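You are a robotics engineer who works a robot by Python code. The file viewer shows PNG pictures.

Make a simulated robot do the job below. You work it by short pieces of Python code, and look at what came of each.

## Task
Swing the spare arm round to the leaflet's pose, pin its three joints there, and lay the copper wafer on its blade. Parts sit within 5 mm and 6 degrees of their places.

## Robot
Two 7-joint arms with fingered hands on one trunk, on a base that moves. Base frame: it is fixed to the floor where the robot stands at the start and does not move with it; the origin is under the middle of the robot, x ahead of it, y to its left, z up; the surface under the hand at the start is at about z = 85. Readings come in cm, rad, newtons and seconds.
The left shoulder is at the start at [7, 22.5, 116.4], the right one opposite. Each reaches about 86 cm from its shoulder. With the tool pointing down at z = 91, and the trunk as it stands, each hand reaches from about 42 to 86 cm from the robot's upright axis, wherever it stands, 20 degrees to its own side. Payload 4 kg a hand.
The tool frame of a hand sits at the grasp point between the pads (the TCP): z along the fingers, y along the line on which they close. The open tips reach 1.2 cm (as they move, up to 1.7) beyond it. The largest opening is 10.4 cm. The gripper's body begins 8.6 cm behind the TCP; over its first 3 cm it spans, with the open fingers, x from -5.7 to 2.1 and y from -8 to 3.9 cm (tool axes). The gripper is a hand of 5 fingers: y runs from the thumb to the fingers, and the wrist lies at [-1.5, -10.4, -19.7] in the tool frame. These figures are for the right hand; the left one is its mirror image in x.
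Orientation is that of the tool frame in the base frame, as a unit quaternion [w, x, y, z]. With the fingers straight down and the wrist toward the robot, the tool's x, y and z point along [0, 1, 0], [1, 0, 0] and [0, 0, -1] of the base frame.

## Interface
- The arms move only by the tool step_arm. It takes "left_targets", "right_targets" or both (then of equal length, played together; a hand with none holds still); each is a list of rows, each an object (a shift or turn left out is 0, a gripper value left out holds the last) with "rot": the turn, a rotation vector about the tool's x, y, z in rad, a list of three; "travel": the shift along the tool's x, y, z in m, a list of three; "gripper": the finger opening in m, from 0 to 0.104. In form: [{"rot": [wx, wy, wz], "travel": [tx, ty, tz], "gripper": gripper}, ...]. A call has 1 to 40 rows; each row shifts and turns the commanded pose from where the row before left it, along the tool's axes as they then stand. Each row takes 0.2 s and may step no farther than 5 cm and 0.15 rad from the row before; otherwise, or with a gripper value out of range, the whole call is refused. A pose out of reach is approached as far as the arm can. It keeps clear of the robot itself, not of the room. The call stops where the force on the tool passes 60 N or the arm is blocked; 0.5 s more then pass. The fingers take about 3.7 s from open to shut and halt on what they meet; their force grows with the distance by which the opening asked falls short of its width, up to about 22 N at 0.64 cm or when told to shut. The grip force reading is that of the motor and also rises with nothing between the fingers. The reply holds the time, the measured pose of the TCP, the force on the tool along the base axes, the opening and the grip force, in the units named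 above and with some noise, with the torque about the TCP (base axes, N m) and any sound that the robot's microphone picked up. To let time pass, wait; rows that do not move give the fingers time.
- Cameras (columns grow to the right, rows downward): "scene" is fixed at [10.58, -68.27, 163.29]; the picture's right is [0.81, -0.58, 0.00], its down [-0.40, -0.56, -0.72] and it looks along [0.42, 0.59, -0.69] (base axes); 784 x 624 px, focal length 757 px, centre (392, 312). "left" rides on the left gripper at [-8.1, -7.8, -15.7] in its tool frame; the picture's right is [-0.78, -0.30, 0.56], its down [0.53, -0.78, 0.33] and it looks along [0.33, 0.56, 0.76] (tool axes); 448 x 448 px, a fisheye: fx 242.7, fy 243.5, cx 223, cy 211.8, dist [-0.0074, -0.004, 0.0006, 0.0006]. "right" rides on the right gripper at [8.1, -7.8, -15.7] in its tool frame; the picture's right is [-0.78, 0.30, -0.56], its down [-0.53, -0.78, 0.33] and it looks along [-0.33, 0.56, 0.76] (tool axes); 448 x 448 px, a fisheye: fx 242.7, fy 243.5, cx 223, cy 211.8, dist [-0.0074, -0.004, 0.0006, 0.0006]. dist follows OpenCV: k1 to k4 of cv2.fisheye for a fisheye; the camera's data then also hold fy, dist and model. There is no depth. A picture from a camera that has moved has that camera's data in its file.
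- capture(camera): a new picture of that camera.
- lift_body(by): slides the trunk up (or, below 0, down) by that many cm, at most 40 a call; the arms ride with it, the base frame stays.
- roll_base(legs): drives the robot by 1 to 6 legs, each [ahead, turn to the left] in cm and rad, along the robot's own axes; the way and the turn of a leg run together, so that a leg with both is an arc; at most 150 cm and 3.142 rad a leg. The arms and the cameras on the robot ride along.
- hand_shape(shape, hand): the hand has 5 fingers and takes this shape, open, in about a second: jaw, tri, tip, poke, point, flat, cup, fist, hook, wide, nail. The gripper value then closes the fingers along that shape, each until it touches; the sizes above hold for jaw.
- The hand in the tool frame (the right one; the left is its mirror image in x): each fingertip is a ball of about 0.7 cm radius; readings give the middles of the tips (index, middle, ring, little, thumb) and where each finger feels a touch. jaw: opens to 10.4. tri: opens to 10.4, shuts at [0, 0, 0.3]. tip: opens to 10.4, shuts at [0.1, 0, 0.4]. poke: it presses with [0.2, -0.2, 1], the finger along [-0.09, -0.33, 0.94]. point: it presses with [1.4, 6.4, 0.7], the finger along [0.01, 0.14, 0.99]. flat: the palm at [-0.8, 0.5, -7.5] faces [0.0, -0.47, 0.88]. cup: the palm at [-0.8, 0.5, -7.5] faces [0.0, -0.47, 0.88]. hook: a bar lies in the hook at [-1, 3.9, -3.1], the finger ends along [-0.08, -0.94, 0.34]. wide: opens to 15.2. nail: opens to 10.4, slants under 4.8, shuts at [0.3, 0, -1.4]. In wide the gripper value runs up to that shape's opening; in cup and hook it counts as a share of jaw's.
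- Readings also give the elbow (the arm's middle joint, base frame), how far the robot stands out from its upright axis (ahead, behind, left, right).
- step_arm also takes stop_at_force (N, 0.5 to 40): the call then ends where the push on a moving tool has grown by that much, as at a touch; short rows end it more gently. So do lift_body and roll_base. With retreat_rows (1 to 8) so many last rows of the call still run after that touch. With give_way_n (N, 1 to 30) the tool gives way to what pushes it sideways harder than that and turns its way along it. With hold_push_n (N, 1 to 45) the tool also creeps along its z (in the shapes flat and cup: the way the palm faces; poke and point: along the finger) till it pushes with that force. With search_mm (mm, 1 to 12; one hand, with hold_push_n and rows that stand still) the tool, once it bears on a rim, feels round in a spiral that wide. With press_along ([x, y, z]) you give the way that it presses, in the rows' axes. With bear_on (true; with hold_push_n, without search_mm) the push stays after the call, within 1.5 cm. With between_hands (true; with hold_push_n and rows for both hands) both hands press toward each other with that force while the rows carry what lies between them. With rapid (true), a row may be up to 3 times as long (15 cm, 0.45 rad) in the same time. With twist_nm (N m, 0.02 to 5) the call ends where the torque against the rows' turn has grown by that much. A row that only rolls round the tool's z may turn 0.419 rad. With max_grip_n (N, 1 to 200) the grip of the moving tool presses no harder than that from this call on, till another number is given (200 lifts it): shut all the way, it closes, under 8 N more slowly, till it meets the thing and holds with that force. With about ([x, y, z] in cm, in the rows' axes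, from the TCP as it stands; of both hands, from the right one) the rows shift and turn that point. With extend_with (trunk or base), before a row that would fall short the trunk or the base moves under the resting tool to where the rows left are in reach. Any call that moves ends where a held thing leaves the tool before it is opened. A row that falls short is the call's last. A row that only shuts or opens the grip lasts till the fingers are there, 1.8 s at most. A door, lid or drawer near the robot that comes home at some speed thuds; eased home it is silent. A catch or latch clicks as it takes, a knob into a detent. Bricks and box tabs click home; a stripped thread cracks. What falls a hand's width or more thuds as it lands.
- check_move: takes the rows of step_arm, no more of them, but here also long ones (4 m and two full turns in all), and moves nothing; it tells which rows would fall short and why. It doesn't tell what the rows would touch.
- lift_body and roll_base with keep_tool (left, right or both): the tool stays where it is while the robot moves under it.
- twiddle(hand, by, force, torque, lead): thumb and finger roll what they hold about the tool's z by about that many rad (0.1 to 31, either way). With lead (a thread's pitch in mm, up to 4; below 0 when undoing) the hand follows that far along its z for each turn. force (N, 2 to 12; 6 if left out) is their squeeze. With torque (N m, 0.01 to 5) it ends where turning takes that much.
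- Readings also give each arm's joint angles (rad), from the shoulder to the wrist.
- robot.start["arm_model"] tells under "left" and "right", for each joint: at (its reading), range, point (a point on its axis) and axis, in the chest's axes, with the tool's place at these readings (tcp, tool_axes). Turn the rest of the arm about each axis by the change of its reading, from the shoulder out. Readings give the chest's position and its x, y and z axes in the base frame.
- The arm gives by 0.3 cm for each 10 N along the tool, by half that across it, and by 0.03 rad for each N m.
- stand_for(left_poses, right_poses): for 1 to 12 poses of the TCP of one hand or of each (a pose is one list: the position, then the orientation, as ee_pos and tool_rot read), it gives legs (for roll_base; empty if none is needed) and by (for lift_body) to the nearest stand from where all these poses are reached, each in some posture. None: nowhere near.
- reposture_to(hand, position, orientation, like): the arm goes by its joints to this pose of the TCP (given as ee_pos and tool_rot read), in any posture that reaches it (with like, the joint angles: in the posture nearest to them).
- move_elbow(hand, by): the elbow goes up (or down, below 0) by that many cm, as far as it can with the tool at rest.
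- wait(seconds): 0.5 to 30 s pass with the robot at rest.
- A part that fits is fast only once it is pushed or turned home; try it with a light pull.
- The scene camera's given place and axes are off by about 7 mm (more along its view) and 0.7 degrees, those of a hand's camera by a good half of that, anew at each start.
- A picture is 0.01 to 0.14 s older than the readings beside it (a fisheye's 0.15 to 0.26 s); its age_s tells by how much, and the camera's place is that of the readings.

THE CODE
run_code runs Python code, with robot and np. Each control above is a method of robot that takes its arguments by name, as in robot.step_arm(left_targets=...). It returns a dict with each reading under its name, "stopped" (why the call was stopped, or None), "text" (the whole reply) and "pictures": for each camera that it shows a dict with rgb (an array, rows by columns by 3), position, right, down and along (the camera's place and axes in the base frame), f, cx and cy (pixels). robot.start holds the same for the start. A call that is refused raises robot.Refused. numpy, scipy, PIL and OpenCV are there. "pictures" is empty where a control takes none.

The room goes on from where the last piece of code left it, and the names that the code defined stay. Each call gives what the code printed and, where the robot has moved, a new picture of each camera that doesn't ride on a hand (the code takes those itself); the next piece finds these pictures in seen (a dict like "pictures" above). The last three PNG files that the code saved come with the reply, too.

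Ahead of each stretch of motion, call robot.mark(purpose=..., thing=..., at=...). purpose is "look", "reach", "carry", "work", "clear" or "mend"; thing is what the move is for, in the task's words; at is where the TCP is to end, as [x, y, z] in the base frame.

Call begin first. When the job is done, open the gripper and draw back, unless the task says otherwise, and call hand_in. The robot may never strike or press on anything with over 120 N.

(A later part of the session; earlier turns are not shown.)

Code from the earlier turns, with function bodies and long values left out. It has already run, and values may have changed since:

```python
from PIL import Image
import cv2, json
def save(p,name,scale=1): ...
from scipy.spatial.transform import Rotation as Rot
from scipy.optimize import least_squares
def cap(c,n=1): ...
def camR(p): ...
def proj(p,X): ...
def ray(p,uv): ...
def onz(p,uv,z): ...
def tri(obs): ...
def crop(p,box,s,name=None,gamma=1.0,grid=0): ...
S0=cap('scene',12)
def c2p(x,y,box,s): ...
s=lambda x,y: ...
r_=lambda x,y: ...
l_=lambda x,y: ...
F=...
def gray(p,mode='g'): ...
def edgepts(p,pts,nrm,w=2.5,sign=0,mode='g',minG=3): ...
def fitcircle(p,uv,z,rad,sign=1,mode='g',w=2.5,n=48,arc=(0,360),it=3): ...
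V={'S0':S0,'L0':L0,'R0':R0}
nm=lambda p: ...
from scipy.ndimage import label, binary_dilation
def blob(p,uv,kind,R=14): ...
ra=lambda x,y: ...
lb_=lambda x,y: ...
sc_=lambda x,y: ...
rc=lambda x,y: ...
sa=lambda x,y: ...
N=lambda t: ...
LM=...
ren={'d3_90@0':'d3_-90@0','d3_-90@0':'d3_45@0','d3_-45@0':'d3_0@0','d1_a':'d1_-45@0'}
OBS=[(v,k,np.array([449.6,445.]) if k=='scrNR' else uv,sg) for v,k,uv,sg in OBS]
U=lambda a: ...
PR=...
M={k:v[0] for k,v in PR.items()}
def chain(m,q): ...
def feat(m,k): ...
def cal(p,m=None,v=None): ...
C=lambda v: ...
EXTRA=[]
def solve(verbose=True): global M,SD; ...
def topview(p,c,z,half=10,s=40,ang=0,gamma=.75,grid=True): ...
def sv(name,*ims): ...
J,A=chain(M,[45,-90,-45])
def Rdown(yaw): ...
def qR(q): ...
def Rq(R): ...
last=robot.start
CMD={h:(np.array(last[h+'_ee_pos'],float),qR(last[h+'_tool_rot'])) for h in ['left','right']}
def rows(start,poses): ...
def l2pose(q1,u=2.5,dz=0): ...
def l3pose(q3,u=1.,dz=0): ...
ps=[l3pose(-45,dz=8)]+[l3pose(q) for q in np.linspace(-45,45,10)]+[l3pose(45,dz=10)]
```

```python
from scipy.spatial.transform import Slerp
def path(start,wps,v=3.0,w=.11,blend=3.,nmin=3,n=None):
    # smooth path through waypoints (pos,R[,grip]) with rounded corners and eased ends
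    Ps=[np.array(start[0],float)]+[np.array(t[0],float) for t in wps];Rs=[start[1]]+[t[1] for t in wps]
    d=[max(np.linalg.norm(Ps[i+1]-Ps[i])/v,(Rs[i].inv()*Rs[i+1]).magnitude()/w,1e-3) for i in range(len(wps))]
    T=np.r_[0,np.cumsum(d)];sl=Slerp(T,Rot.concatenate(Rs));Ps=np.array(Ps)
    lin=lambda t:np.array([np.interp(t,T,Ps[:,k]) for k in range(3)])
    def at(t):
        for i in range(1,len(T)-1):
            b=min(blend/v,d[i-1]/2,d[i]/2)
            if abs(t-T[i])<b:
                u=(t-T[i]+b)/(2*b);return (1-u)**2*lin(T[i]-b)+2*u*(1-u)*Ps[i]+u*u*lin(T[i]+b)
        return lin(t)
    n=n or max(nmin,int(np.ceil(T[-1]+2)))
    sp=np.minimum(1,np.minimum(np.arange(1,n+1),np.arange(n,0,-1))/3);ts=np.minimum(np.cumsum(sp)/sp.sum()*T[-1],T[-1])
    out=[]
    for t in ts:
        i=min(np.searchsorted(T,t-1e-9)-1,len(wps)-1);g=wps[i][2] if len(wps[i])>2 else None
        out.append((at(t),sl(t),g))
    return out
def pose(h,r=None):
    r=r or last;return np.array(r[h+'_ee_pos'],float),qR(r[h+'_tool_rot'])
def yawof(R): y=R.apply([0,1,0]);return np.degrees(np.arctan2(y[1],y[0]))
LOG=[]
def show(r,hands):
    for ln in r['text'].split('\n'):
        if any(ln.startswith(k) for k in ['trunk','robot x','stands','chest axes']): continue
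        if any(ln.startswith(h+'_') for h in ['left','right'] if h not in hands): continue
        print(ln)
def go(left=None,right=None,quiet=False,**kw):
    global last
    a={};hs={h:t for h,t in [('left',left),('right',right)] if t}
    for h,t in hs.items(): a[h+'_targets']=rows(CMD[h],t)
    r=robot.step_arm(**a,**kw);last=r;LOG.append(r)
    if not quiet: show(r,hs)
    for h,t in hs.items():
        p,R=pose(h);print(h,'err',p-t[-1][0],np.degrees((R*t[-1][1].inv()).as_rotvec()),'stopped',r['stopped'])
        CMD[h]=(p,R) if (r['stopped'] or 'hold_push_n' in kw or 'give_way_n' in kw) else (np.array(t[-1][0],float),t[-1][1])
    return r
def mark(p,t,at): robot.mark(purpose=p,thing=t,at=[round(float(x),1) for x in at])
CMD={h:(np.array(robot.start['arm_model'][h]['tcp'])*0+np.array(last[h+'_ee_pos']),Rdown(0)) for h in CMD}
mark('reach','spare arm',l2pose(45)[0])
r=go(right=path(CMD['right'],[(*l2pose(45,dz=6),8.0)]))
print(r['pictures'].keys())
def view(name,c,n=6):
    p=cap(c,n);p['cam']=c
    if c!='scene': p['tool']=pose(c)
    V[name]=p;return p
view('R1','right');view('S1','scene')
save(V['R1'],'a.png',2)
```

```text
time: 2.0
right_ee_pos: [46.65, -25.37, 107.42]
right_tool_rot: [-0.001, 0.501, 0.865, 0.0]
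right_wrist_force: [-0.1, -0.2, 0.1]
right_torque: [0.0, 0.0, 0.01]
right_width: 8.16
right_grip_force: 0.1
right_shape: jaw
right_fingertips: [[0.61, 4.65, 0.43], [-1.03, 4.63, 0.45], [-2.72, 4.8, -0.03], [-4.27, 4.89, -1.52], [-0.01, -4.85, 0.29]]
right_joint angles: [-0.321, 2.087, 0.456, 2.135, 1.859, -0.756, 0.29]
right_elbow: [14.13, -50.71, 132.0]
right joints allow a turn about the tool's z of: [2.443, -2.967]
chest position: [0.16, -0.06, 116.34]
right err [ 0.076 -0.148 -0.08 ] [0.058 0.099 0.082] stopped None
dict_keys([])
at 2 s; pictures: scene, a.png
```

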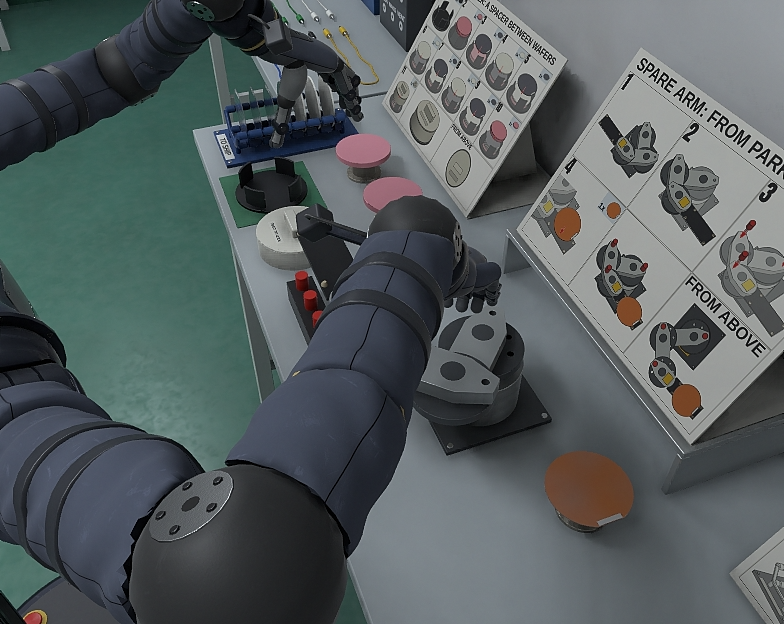

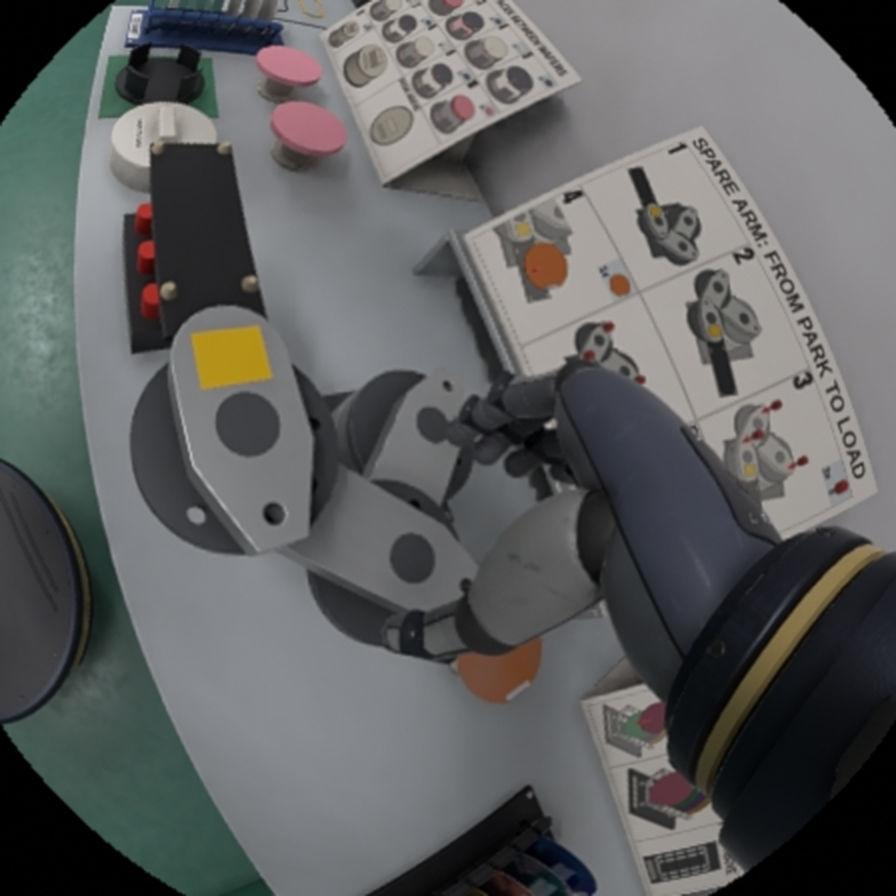

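```python
KIND={k:v[0] for k,v in LM.items() if '@' not in k and not k.startswith('pin')}
def measure(v,names,add=True,tol=5):
    global OBS
    p=C(v);out=[]
    for k in names:
        X=feat(M,k);uv=proj(p,X);n=k.split('@')[0];dist=np.linalg.norm(X-p['position']);ppc=p['f']/dist
        if not(4<uv[0]<p['rgb'].shape[1]-4 and 4<uv[1]<p['rgb'].shape[0]-4): continue
        try:
            if n[0] in 'Jhd' or n=='waf' or n[:3]=='pin':
                rad={'J':1.39,'h':.42,'d':.42,'w':5,'p':.9}[n[0]]
                kw=dict(sign=-1,mode='rb',w=4) if n=='waf' else dict(sign=-1,mode='r',w=2.5) if n[0]=='p' else dict(w=4 if n[0]=='J' else min(3,max(1.8,.4*ppc)))
                o=fitcircle(p,uv,X[2],rad,**kw)
                b=o[0] if abs(o[2]-rad)<.1 and o[3]*ppc<.3 and o[4]>.6 else None;sg=.15 if n[0]=='J' else .3
            else:
                kind='y' if n=='yel' else KIND[k]
                b=blob(p,uv,kind,int({'w':.6,'o':4,'y':3 if n=='yel' else 1.5}[kind]*ppc+4));sg=.3 if kind!='w' and n!='yel' else .5
        except Exception as e: b=None
        if b is not None and np.linalg.norm(b-uv)<tol: out.append((v,k,b,sg));print(k,np.round(b-uv,1),end='; ')
        else: print(k,'-',end='; ')
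    print()
    if add: OBS=[o for o in OBS if not(o[0]==v and o[1] in names)]+out
    return out
measure('R1',['J2@0','J3@0','h1@0','h3@0','yel@0','o1','o4','ly1','ly2','ly3','ly4'])
OBS+=[('R1','l2TR',np.array([290.3,39.5]),.7),('R1','l2BR',np.array([191.3,93.3]),.7),('R1','cTL',np.array([350.5,62.8]),.7)]
solve()
crop(V['R1'],(50,50,200,200),7,'a.png',.7,20)
crop(V['S1'],(260,200,370,350),8,'b.png',.7,20)
crop(V['S1'],(240,40,400,170),8,'c.png',.7,20)
pL,RL=pose('left');print(proj(C('S1'),pL+RL.apply(np.array(last['left_fingertips']))))
```

```text
J2@0 [-0.  -1.9]; J3@0 [ 1.2 -0.6]; h1@0 [-1.1 -0.9]; h3@0 [ 1.  -1.2]; yel@0 [0.8 0.4]; o1 [-1.5 -1. ]; o4 [-1.3 -0.9]; ly1 [-1.6 -0.9]; ly2 [-1.6 -1.3]; ly3 [-1.3 -1.7]; ly4 [-1.4 -0.8]; 
cost 78.9 n 184
bx=57.46(0.14), by=-21.58(0.14), psi=164.85(0.22), L=11.03(0.02), rh=3.80(0.01), z1=97.15(0.27), dz=4.20(0.02), t=2.21(0.02), sw=6.71(0.02), sw2=6.72(0.04), zs=85.67(0.28), yel=3.10(0.03), pa=7.42(0.10), pw=2.07(0.05), pc=17.67(0.09), pw2=2.06(0.04), zp=-0.92(0.12), q1@0=45.00(0.09), q2@0=-89.99(0.08), q3@0=-45.00(0.08), scene_t0=-0.65(0.24), scene_r0=-0.44(0.10), scene_t1=-0.42(0.24), scene_r1=0.24(0.17), scene_t2=-0.59(0.26), scene_r2=0.13(0.16), left_t0=0.25(0.19), left_r0=-0.43(0.18), left_t1=0.31(0.17), left_r1=0.22(0.18), left_t2=1.21(0.24), left_r2=-0.29(0.18), right_t0=0.01(0.17), right_r0=0.13(0.14), right_t1=-0.55(0.14), right_r1=0.11(0.11), right_t2=-1.00(0.22), right_r2=0.23(0.16), waf.x=56.56(0.17), waf.y=-42.10(0.15), waf.z=89.32(0.29)
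[[356.004 114.896]
 [349.863 109.996]
 [344.14  101.916]
 [335.209  85.36 ]
 [276.363 140.537]]
at 2 s; pictures: a.png, b.png, c.png
```

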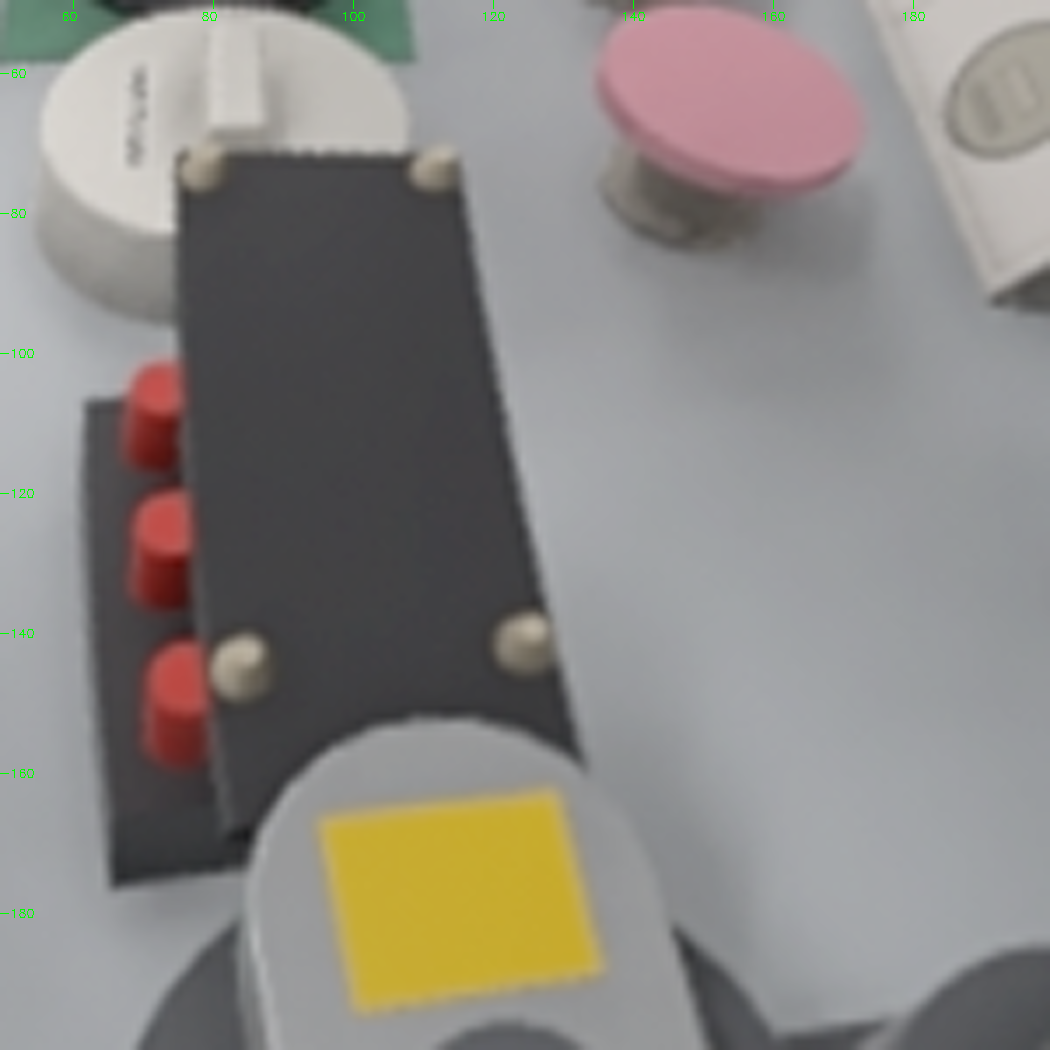

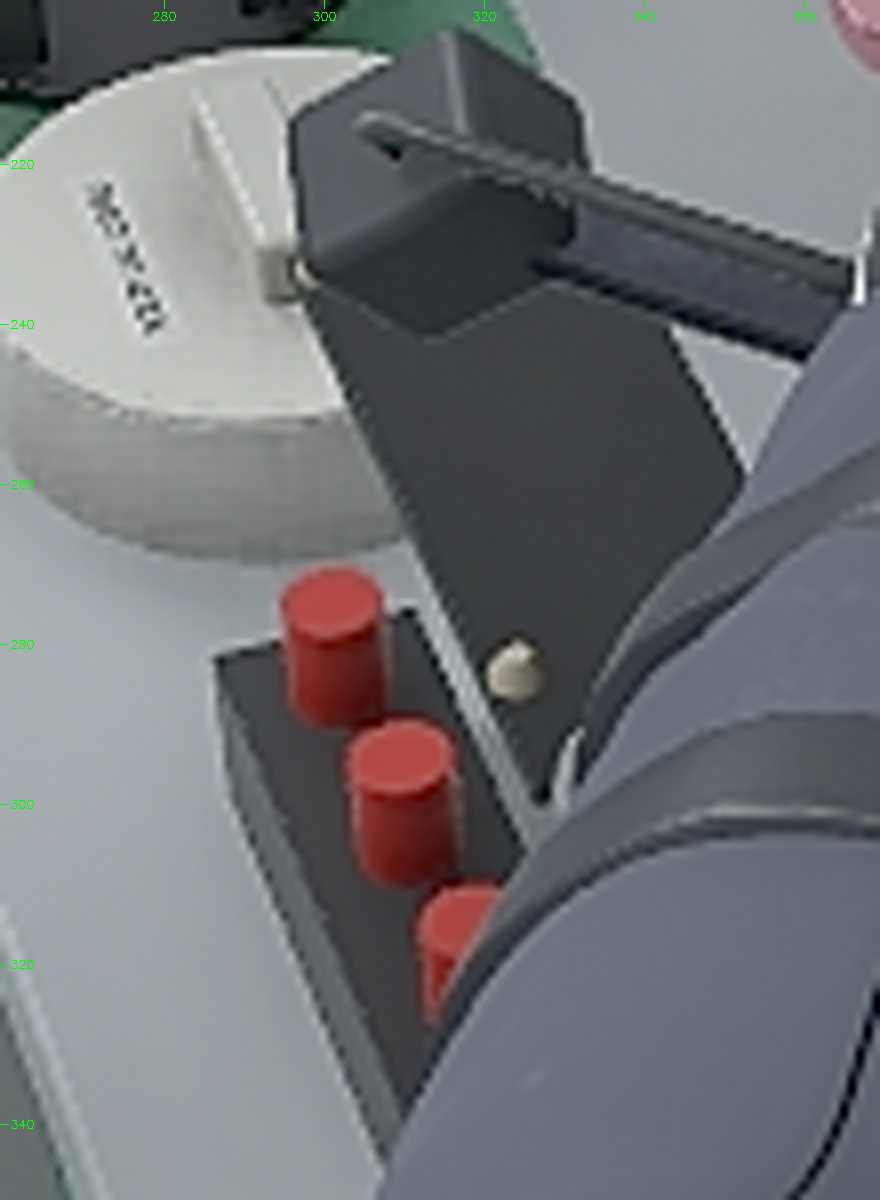

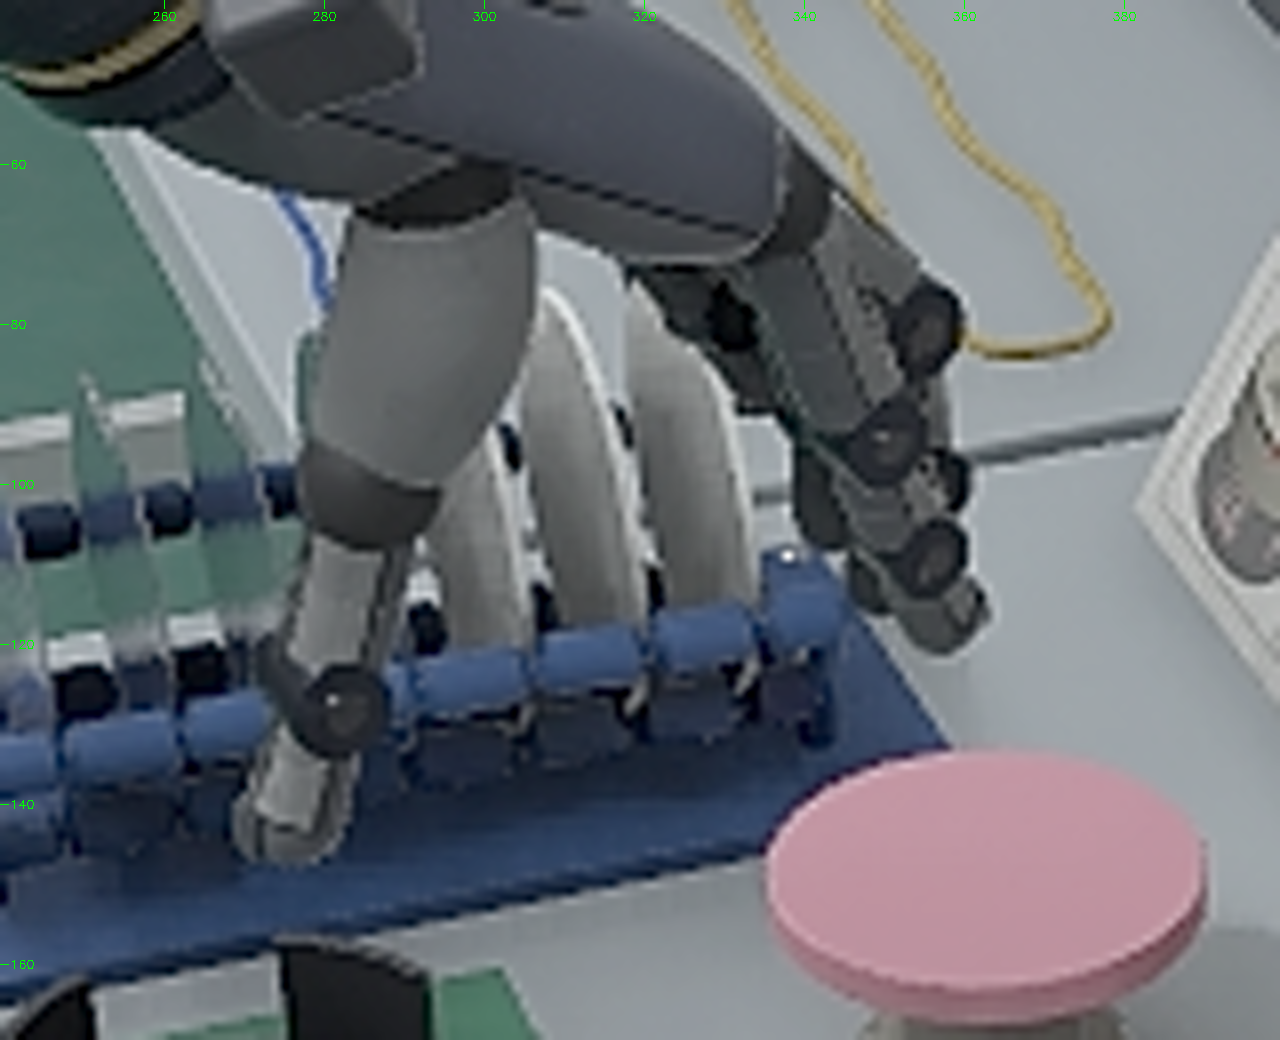

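```python
def overlay(v,box,s,pts=[],circ=[],balls=[],lines=[],gamma=.7,p=None):
    p=p or C(v);im=crop(p,box,s,None,gamma,20).copy()
    T=lambda X:(proj(p,X)-box[:2]+.5)*s-.5
    for X in pts: cv2.circle(im,tuple(int(round(x)) for x in T(X)),2,(0,255,255),-1)
    for c,rad in circ:
        for q in T(np.array([c+rad*U(a) for a in range(0,360,10)])): cv2.circle(im,tuple(int(round(x)) for x in q),1,(0,255,0),-1)
    for c,rad in balls:
        d=c-p['position'];d/=np.linalg.norm(d);e1=np.cross(d,[0,0.1,1]);e1/=np.linalg.norm(e1);e2=np.cross(d,e1)
        for q in T(np.array([c+rad*(np.cos(a)*e1+np.sin(a)*e2) for a in np.linspace(0,6.28,30)])): cv2.circle(im,tuple(int(round(x)) for x in q),1,(255,255,0),-1)
    for a,b in lines:
        for q in T(np.linspace(a,b,20)): cv2.circle(im,tuple(int(round(x)) for x in q),1,(0,255,255),-1)
    return im
def tips(h,r=None):
    r=r or last;p,R=pose(h,r);return p+R.apply(np.array(r[h+'_fingertips']))
sv('a.png',overlay('R0',(170,180,290,360),6,balls=[(t,.7) for t in tips('right',robot.start)]),overlay('L0',(150,170,280,350),6,balls=[(t,.7) for t in tips('left',robot.start)]))
sv('b.png',overlay('S0',(380,170,580,290),7,balls=[(t,.7) for t in tips('right',robot.start)]))
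for k,v,uv in [('pin1','S1',[300.5,274.5]),('pin2','S1',[309.3,293.7]),('pin1','L0',l_(220,1234)[1]),('pin2','L0',l_(390,1194)[1])]:
    o=fitcircle(C(v),uv,90.5,.9,sign=-1,mode='r',w=2);print(k,v,o);OBS.append((v,k,o[0],.25))
print(fitcircle(C('S0'),[318.6,314.5],90.5,.9,sign=-1,mode='r',w=2,arc=(0,220)))
solve()
```

```text
pin1 S1 (array([301.088, 275.407]), array([48.215,  7.471, 90.5  ]), np.float64(0.8022768288908299), np.float64(0.026591787843692316), np.float64(1.0))
pin2 S1 (array([309.508, 294.14 ]), array([47.099,  3.278, 90.5  ]), np.float64(0.9455287447803233), np.float64(0.019284309634107155), np.float64(1.0))
pin1 L0 (array([316.267, 305.046]), array([48.276,  7.416, 90.5  ]), np.float64(0.9579567956321531), np.float64(0.016368360074137944), np.float64(1.0))
pin2 L0 (array([344.598, 298.611]), array([47.099,  3.05 , 90.5  ]), np.float64(0.9540759205652498), np.float64(0.007598724856727301), np.float64(1.0))
(array([318.707, 314.849]), array([45.919, -1.1  , 90.5  ]), np.float64(0.9420429992403375), np.float64(0.021323898638285155), np.float64(1.0))
cost 80.6 n 192
bx=57.47(0.14), by=-21.58(0.14), psi=164.87(0.22), L=11.03(0.02), rh=3.80(0.01), z1=97.14(0.26), dz=4.20(0.02), t=2.21(0.02), sw=6.72(0.02), sw2=6.72(0.04), zs=85.66(0.28), yel=3.10(0.03), pa=7.42(0.10), pw=2.07(0.05), pc=17.67(0.09), pw2=2.07(0.04), zp=-0.92(0.12), q1@0=44.97(0.08), q2@0=-89.98(0.08), q3@0=-44.99(0.08), scene_t0=-0.72(0.23), scene_r0=-0.43(0.10), scene_t1=-0.38(0.24), scene_r1=0.30(0.16), scene_t2=-0.53(0.26), scene_r2=0.13(0.16), left_t0=0.24(0.19), left_r0=-0.50(0.17), left_t1=0.28(0.17), left_r1=0.21(0.18), left_t2=1.18(0.24), left_r2=-0.28(0.18), right_t0=0.01(0.17), right_r0=0.14(0.14), right_t1=-0.54(0.14), right_r1=0.11(0.11), right_t2=-0.98(0.22), right_r2=0.23(0.16), waf.x=56.58(0.17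), waf.y=-42.10(0.15), waf.z=89.30(0.29), pin2.x=47.05(0.17), pin2.y=3.06(0.16), pin2.z=90.67(0.29), pin1.x=48.25(0.18), pin1.y=7.44(0.17), pin1.z=90.48(0.30)
at 2 s; pictures: a.png, b.png
```

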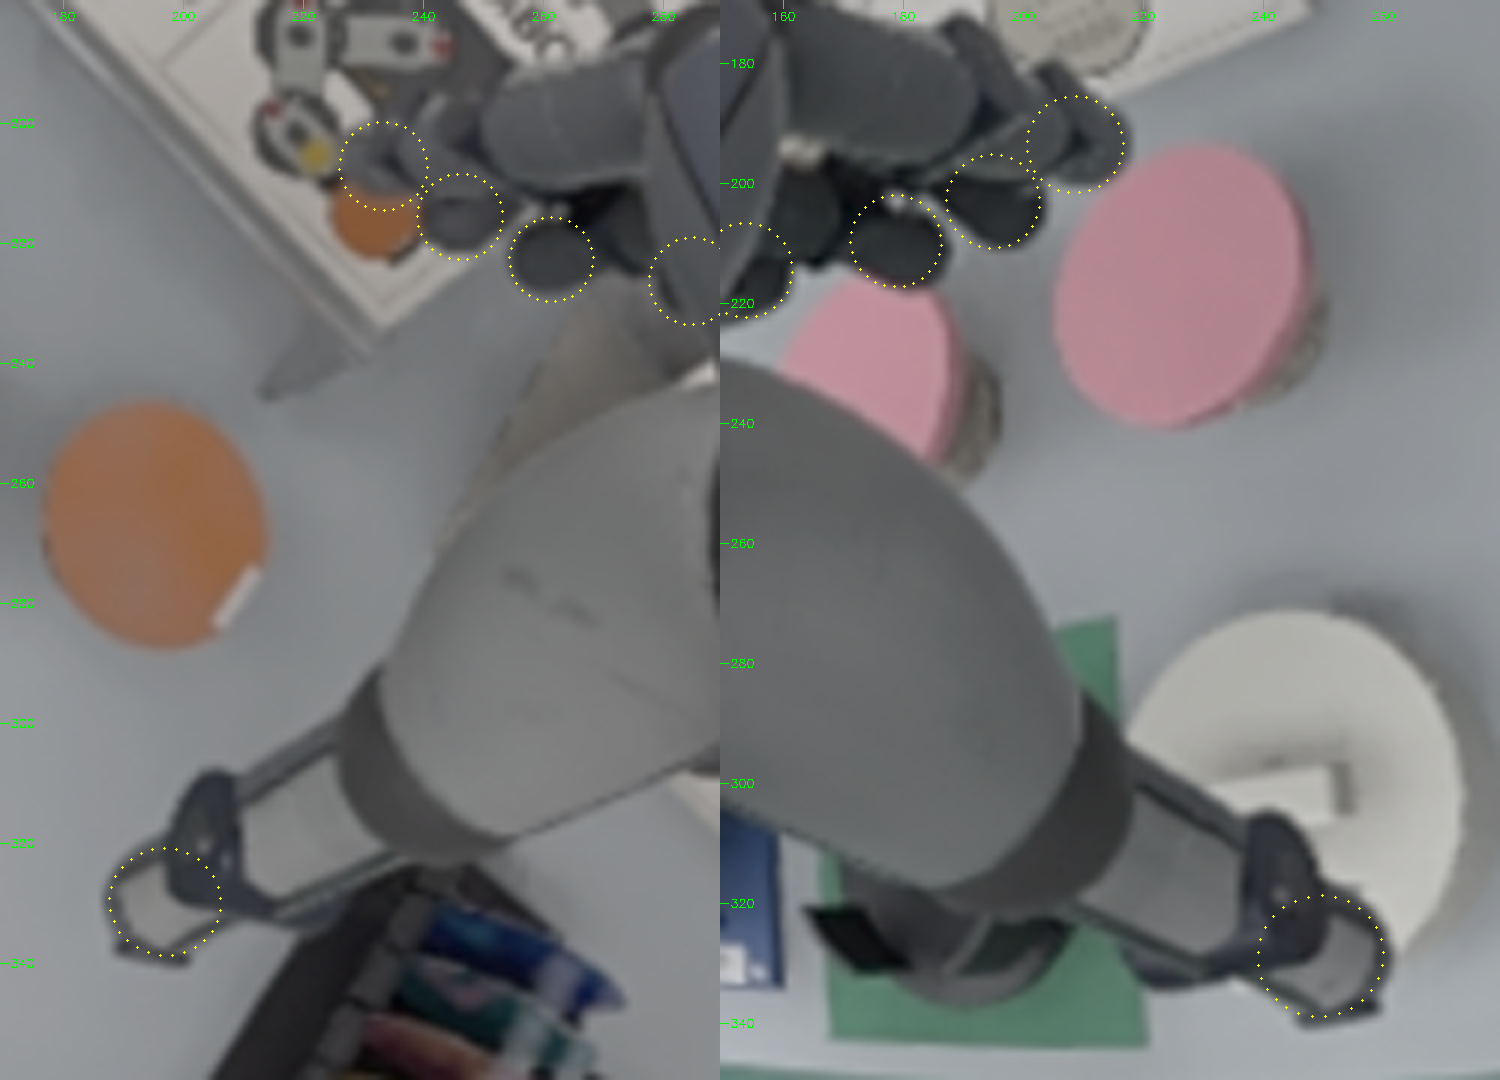

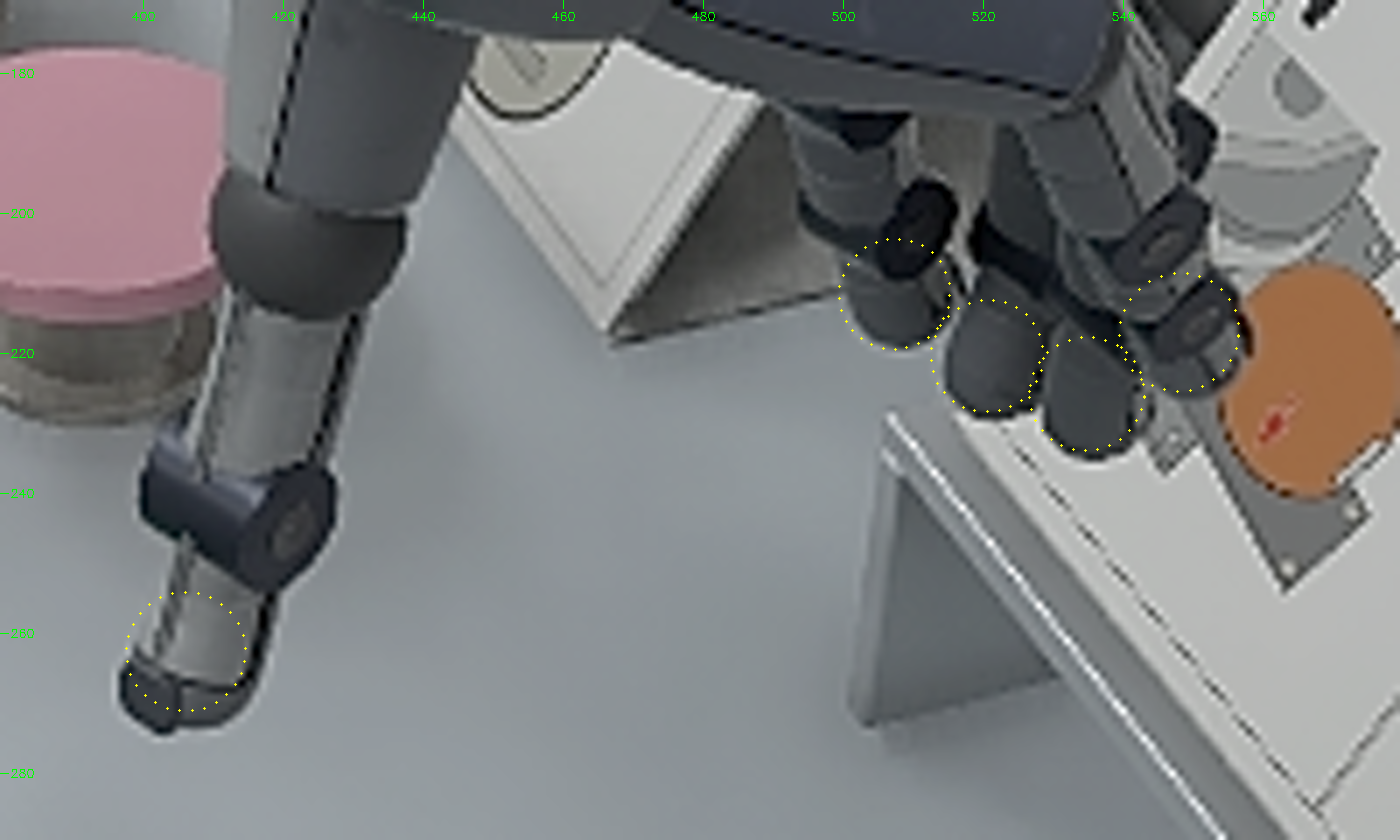

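```python
CMD['right']=(CMD['right'][0]+[.06,-.1,-.05],CMD['right'][1])
g=l2pose(45,dz=-.3)
r=go(right=path(CMD['right'],[(*g,7.2)],v=2)+[(*g,4.6),(*g,4.6)],max_grip_n=18)
view('R2','right',3);save(V['R2'],'a.png',2)
```

```text
time: 5.1
right_ee_pos: [46.59, -24.84, 101.08]
right_tool_rot: [0.001, 0.501, 0.866, 0.002]
right_wrist_force: [1.4, 1.6, 0.0]
right_mean force: [1.07, 0.7, 0.0]
right_torque: [0.03, -0.02, 0.07]
right_width: 4.73
right_grip_force: 7.6
right_shape: jaw
right_fingertips: [[0.6, 3.14, 0.33], [-1.13, 3.03, 0.39], [-2.77, 3.08, 0.01], [-4.1, 2.61, -1.18], [-0.02, -3.25, 0.35]]
right_touch: [[0.65, 2.55, 0.45], [-1.13, 2.52, 0.4], [-2.82, 2.6, -0.03], -, [0.03, -2.84, 0.3]]
right_joint angles: [-0.442, 2.11, 0.374, 2.192, 1.634, -0.583, 0.438]
right_elbow: [16.44, -50.52, 131.51]
right joints allow a turn about the tool's z of: [2.443, -3.316]
chest position: [0.18, -0.04, 116.34]
right err [-0.069  0.068  0.049] [ 0.141 -0.214  0.029] stopped None
at 5 s; pictures: scene, a.png
```

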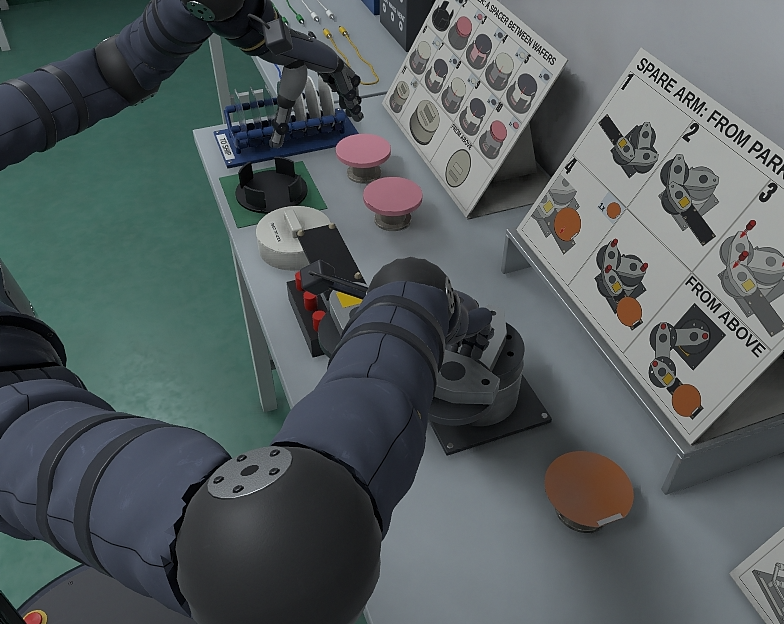

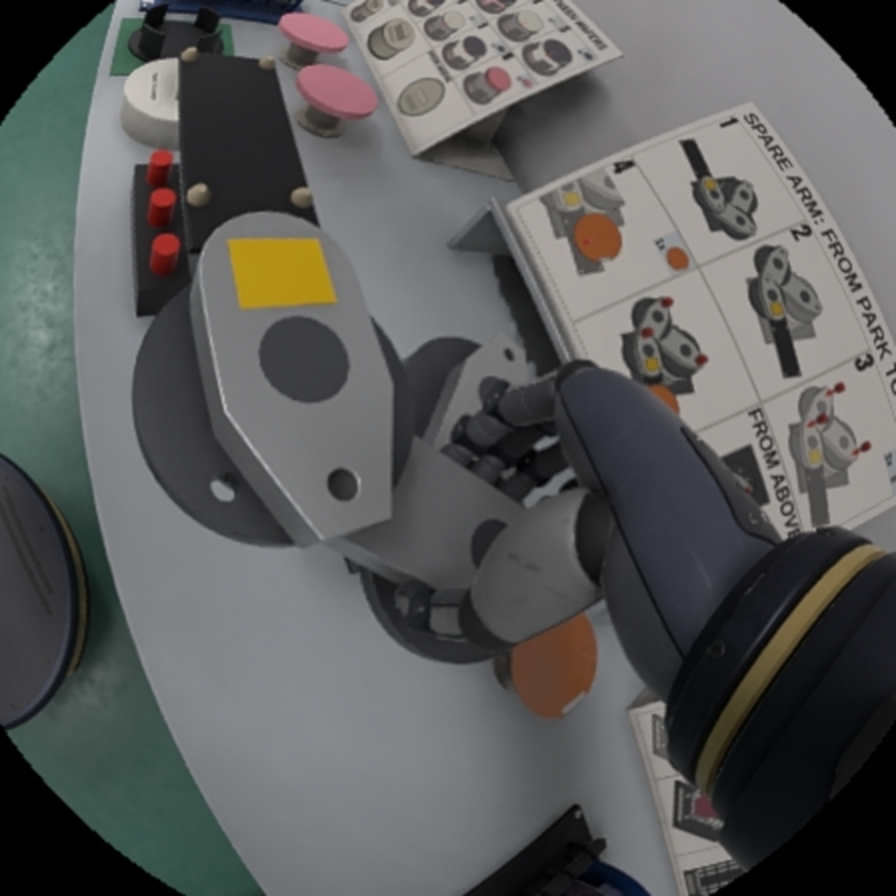

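```python
pts=[]
for q in np.linspace(45,-45,19):
    J,A=chain(M,[q,-2*q,-45]);pts.append(J[2]+18.5*U(A[2])-[0,0,1.5])
for q in np.linspace(-45,45,19):
    J,A=chain(M,[-45,90,q]);pts.append(J[2]+18.5*U(A[2])-[0,0,1.5])
print(np.min(pts,0))
view('S2','scene',2)
sv('a.png',overlay('S2',(0,0,784,624),1,pts=pts),overlay('S0',(0,0,784,624),1,pts=pts))
sv('b.png',overlay('R0',(0,0,448,448),2,pts=pts),overlay('L0',(0,0,448,448),2,pts=pts))
```

```text
[ 23.03  -35.374 104.026]
at 5 s; pictures: a.png, b.png
```

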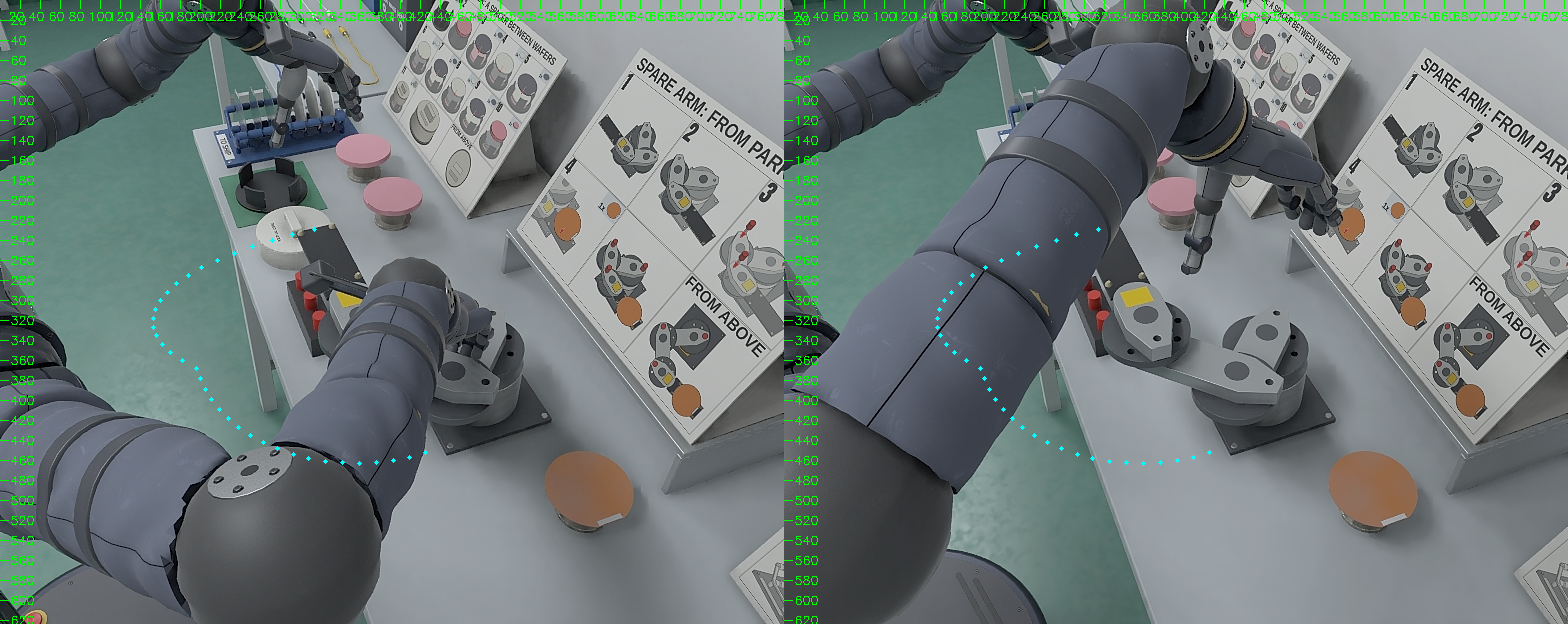

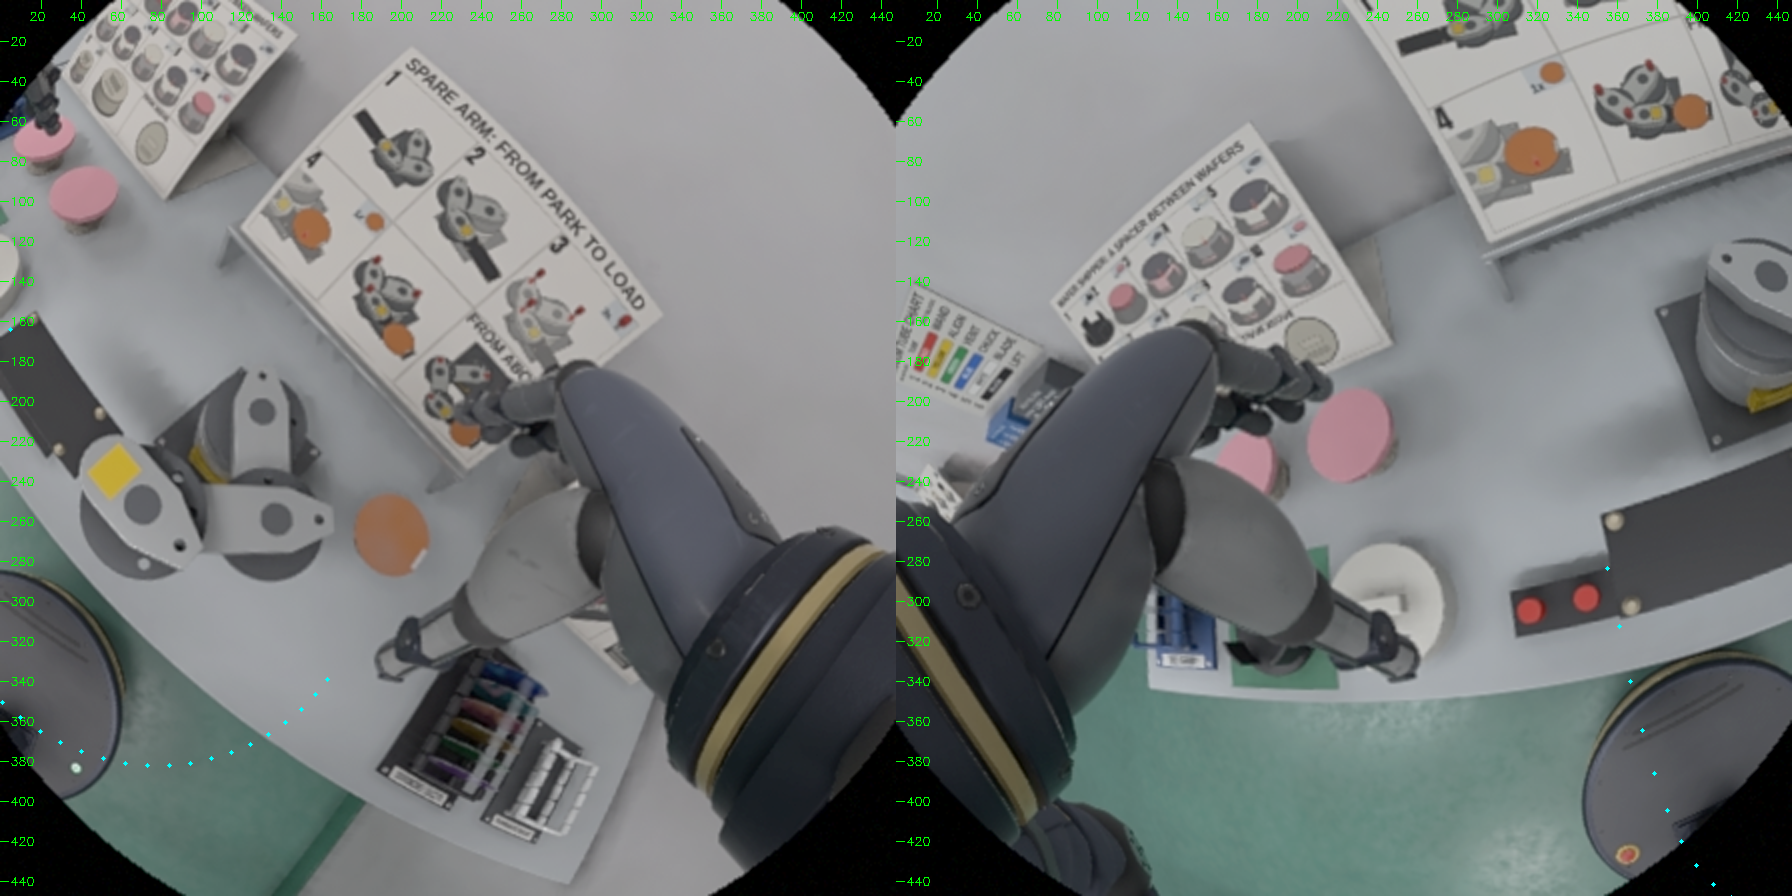

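```python
measure('R2',['o1','o4','ly1','ly2','ly3','ly4','ly5','pin1','pin2','J3@0','h3@0'])
def ease(a,b,n):
    sp=np.minimum(1,np.minimum(np.arange(1,n+1),np.arange(n,0,-1))/4);return a+(b-a)*np.cumsum(sp)/sp.sum()
sw=[(*l2pose(45,dz=-.3),3.5)]+[l2pose(q,dz=-.3) for q in ease(45,-45,30)]
print(robot.check_move(right_targets=rows(CMD['right'],sw))['text'])
mark('work','spare arm',sw[-1][0])
r=go(right=sw,stop_at_force=22)
view('R3','right');view('S3','scene');view('L3','left');save(V['R3'],'a.png',2);save(V['L3'],'b.png',2)
```

```text
o1 [1.3 0.3]; o4 [1.1 0.2]; ly1 [1.2 0.2]; ly2 [1.5 0.5]; ly3 [1.5 0.8]; ly4 [1.  0.1]; ly5 [1.1 0.5]; pin1 -; pin2 [ 0.4 -0.3]; J3@0 [ 0.5 -0.6]; h3@0 [-0.   0.9]; 
every row is in reach
right fingertips at the last pose, as now bent (base frame): [[47.7, -10.8, 100.7], [49.2, -10.0, 100.7], [50.7, -9.1, 101.1], [52.2, -8.9, 102.3], [51.4, -16.1, 100.8]]
time: 12.2
right_ee_pos: [49.39, -13.33, 101.01]
right_tool_rot: [-0.001, -0.255, 0.967, 0.0]
right_wrist_force: [-5.9, -1.0, -0.1]
right_torque: [0.08, 0.08, -0.08]
right_width: 4.54
right_grip_force: 18.4
right_shape: jaw
right_fingertips: [[0.73, 3.01, 0.43], [-0.95, 2.98, 0.4], [-2.68, 3.06, 0.05], [-4.21, 2.52, -1.21], [-0.25, -3.39, 0.31]]
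right_touch: [[0.69, 2.47, 0.31], [-1.06, 2.55, 0.42], [-2.68, 2.65, -0.04], -, [-0.2, -2.85, 0.24]]
right_joint angles: [-1.159, 2.496, 1.077, 1.513, 2.576, -1.269, -1.508]
right_elbow: [32.31, -41.02, 126.36]
right joints allow a turn about the tool's z of: [1.222, -0.175]
chest position: [-0.05, -0.08, 116.37]
right err [-0.417 -0.061 -0.021] [-0.03   0.111 -0.325] stopped None
at 12 s; pictures: scene, a.png, b.png
```

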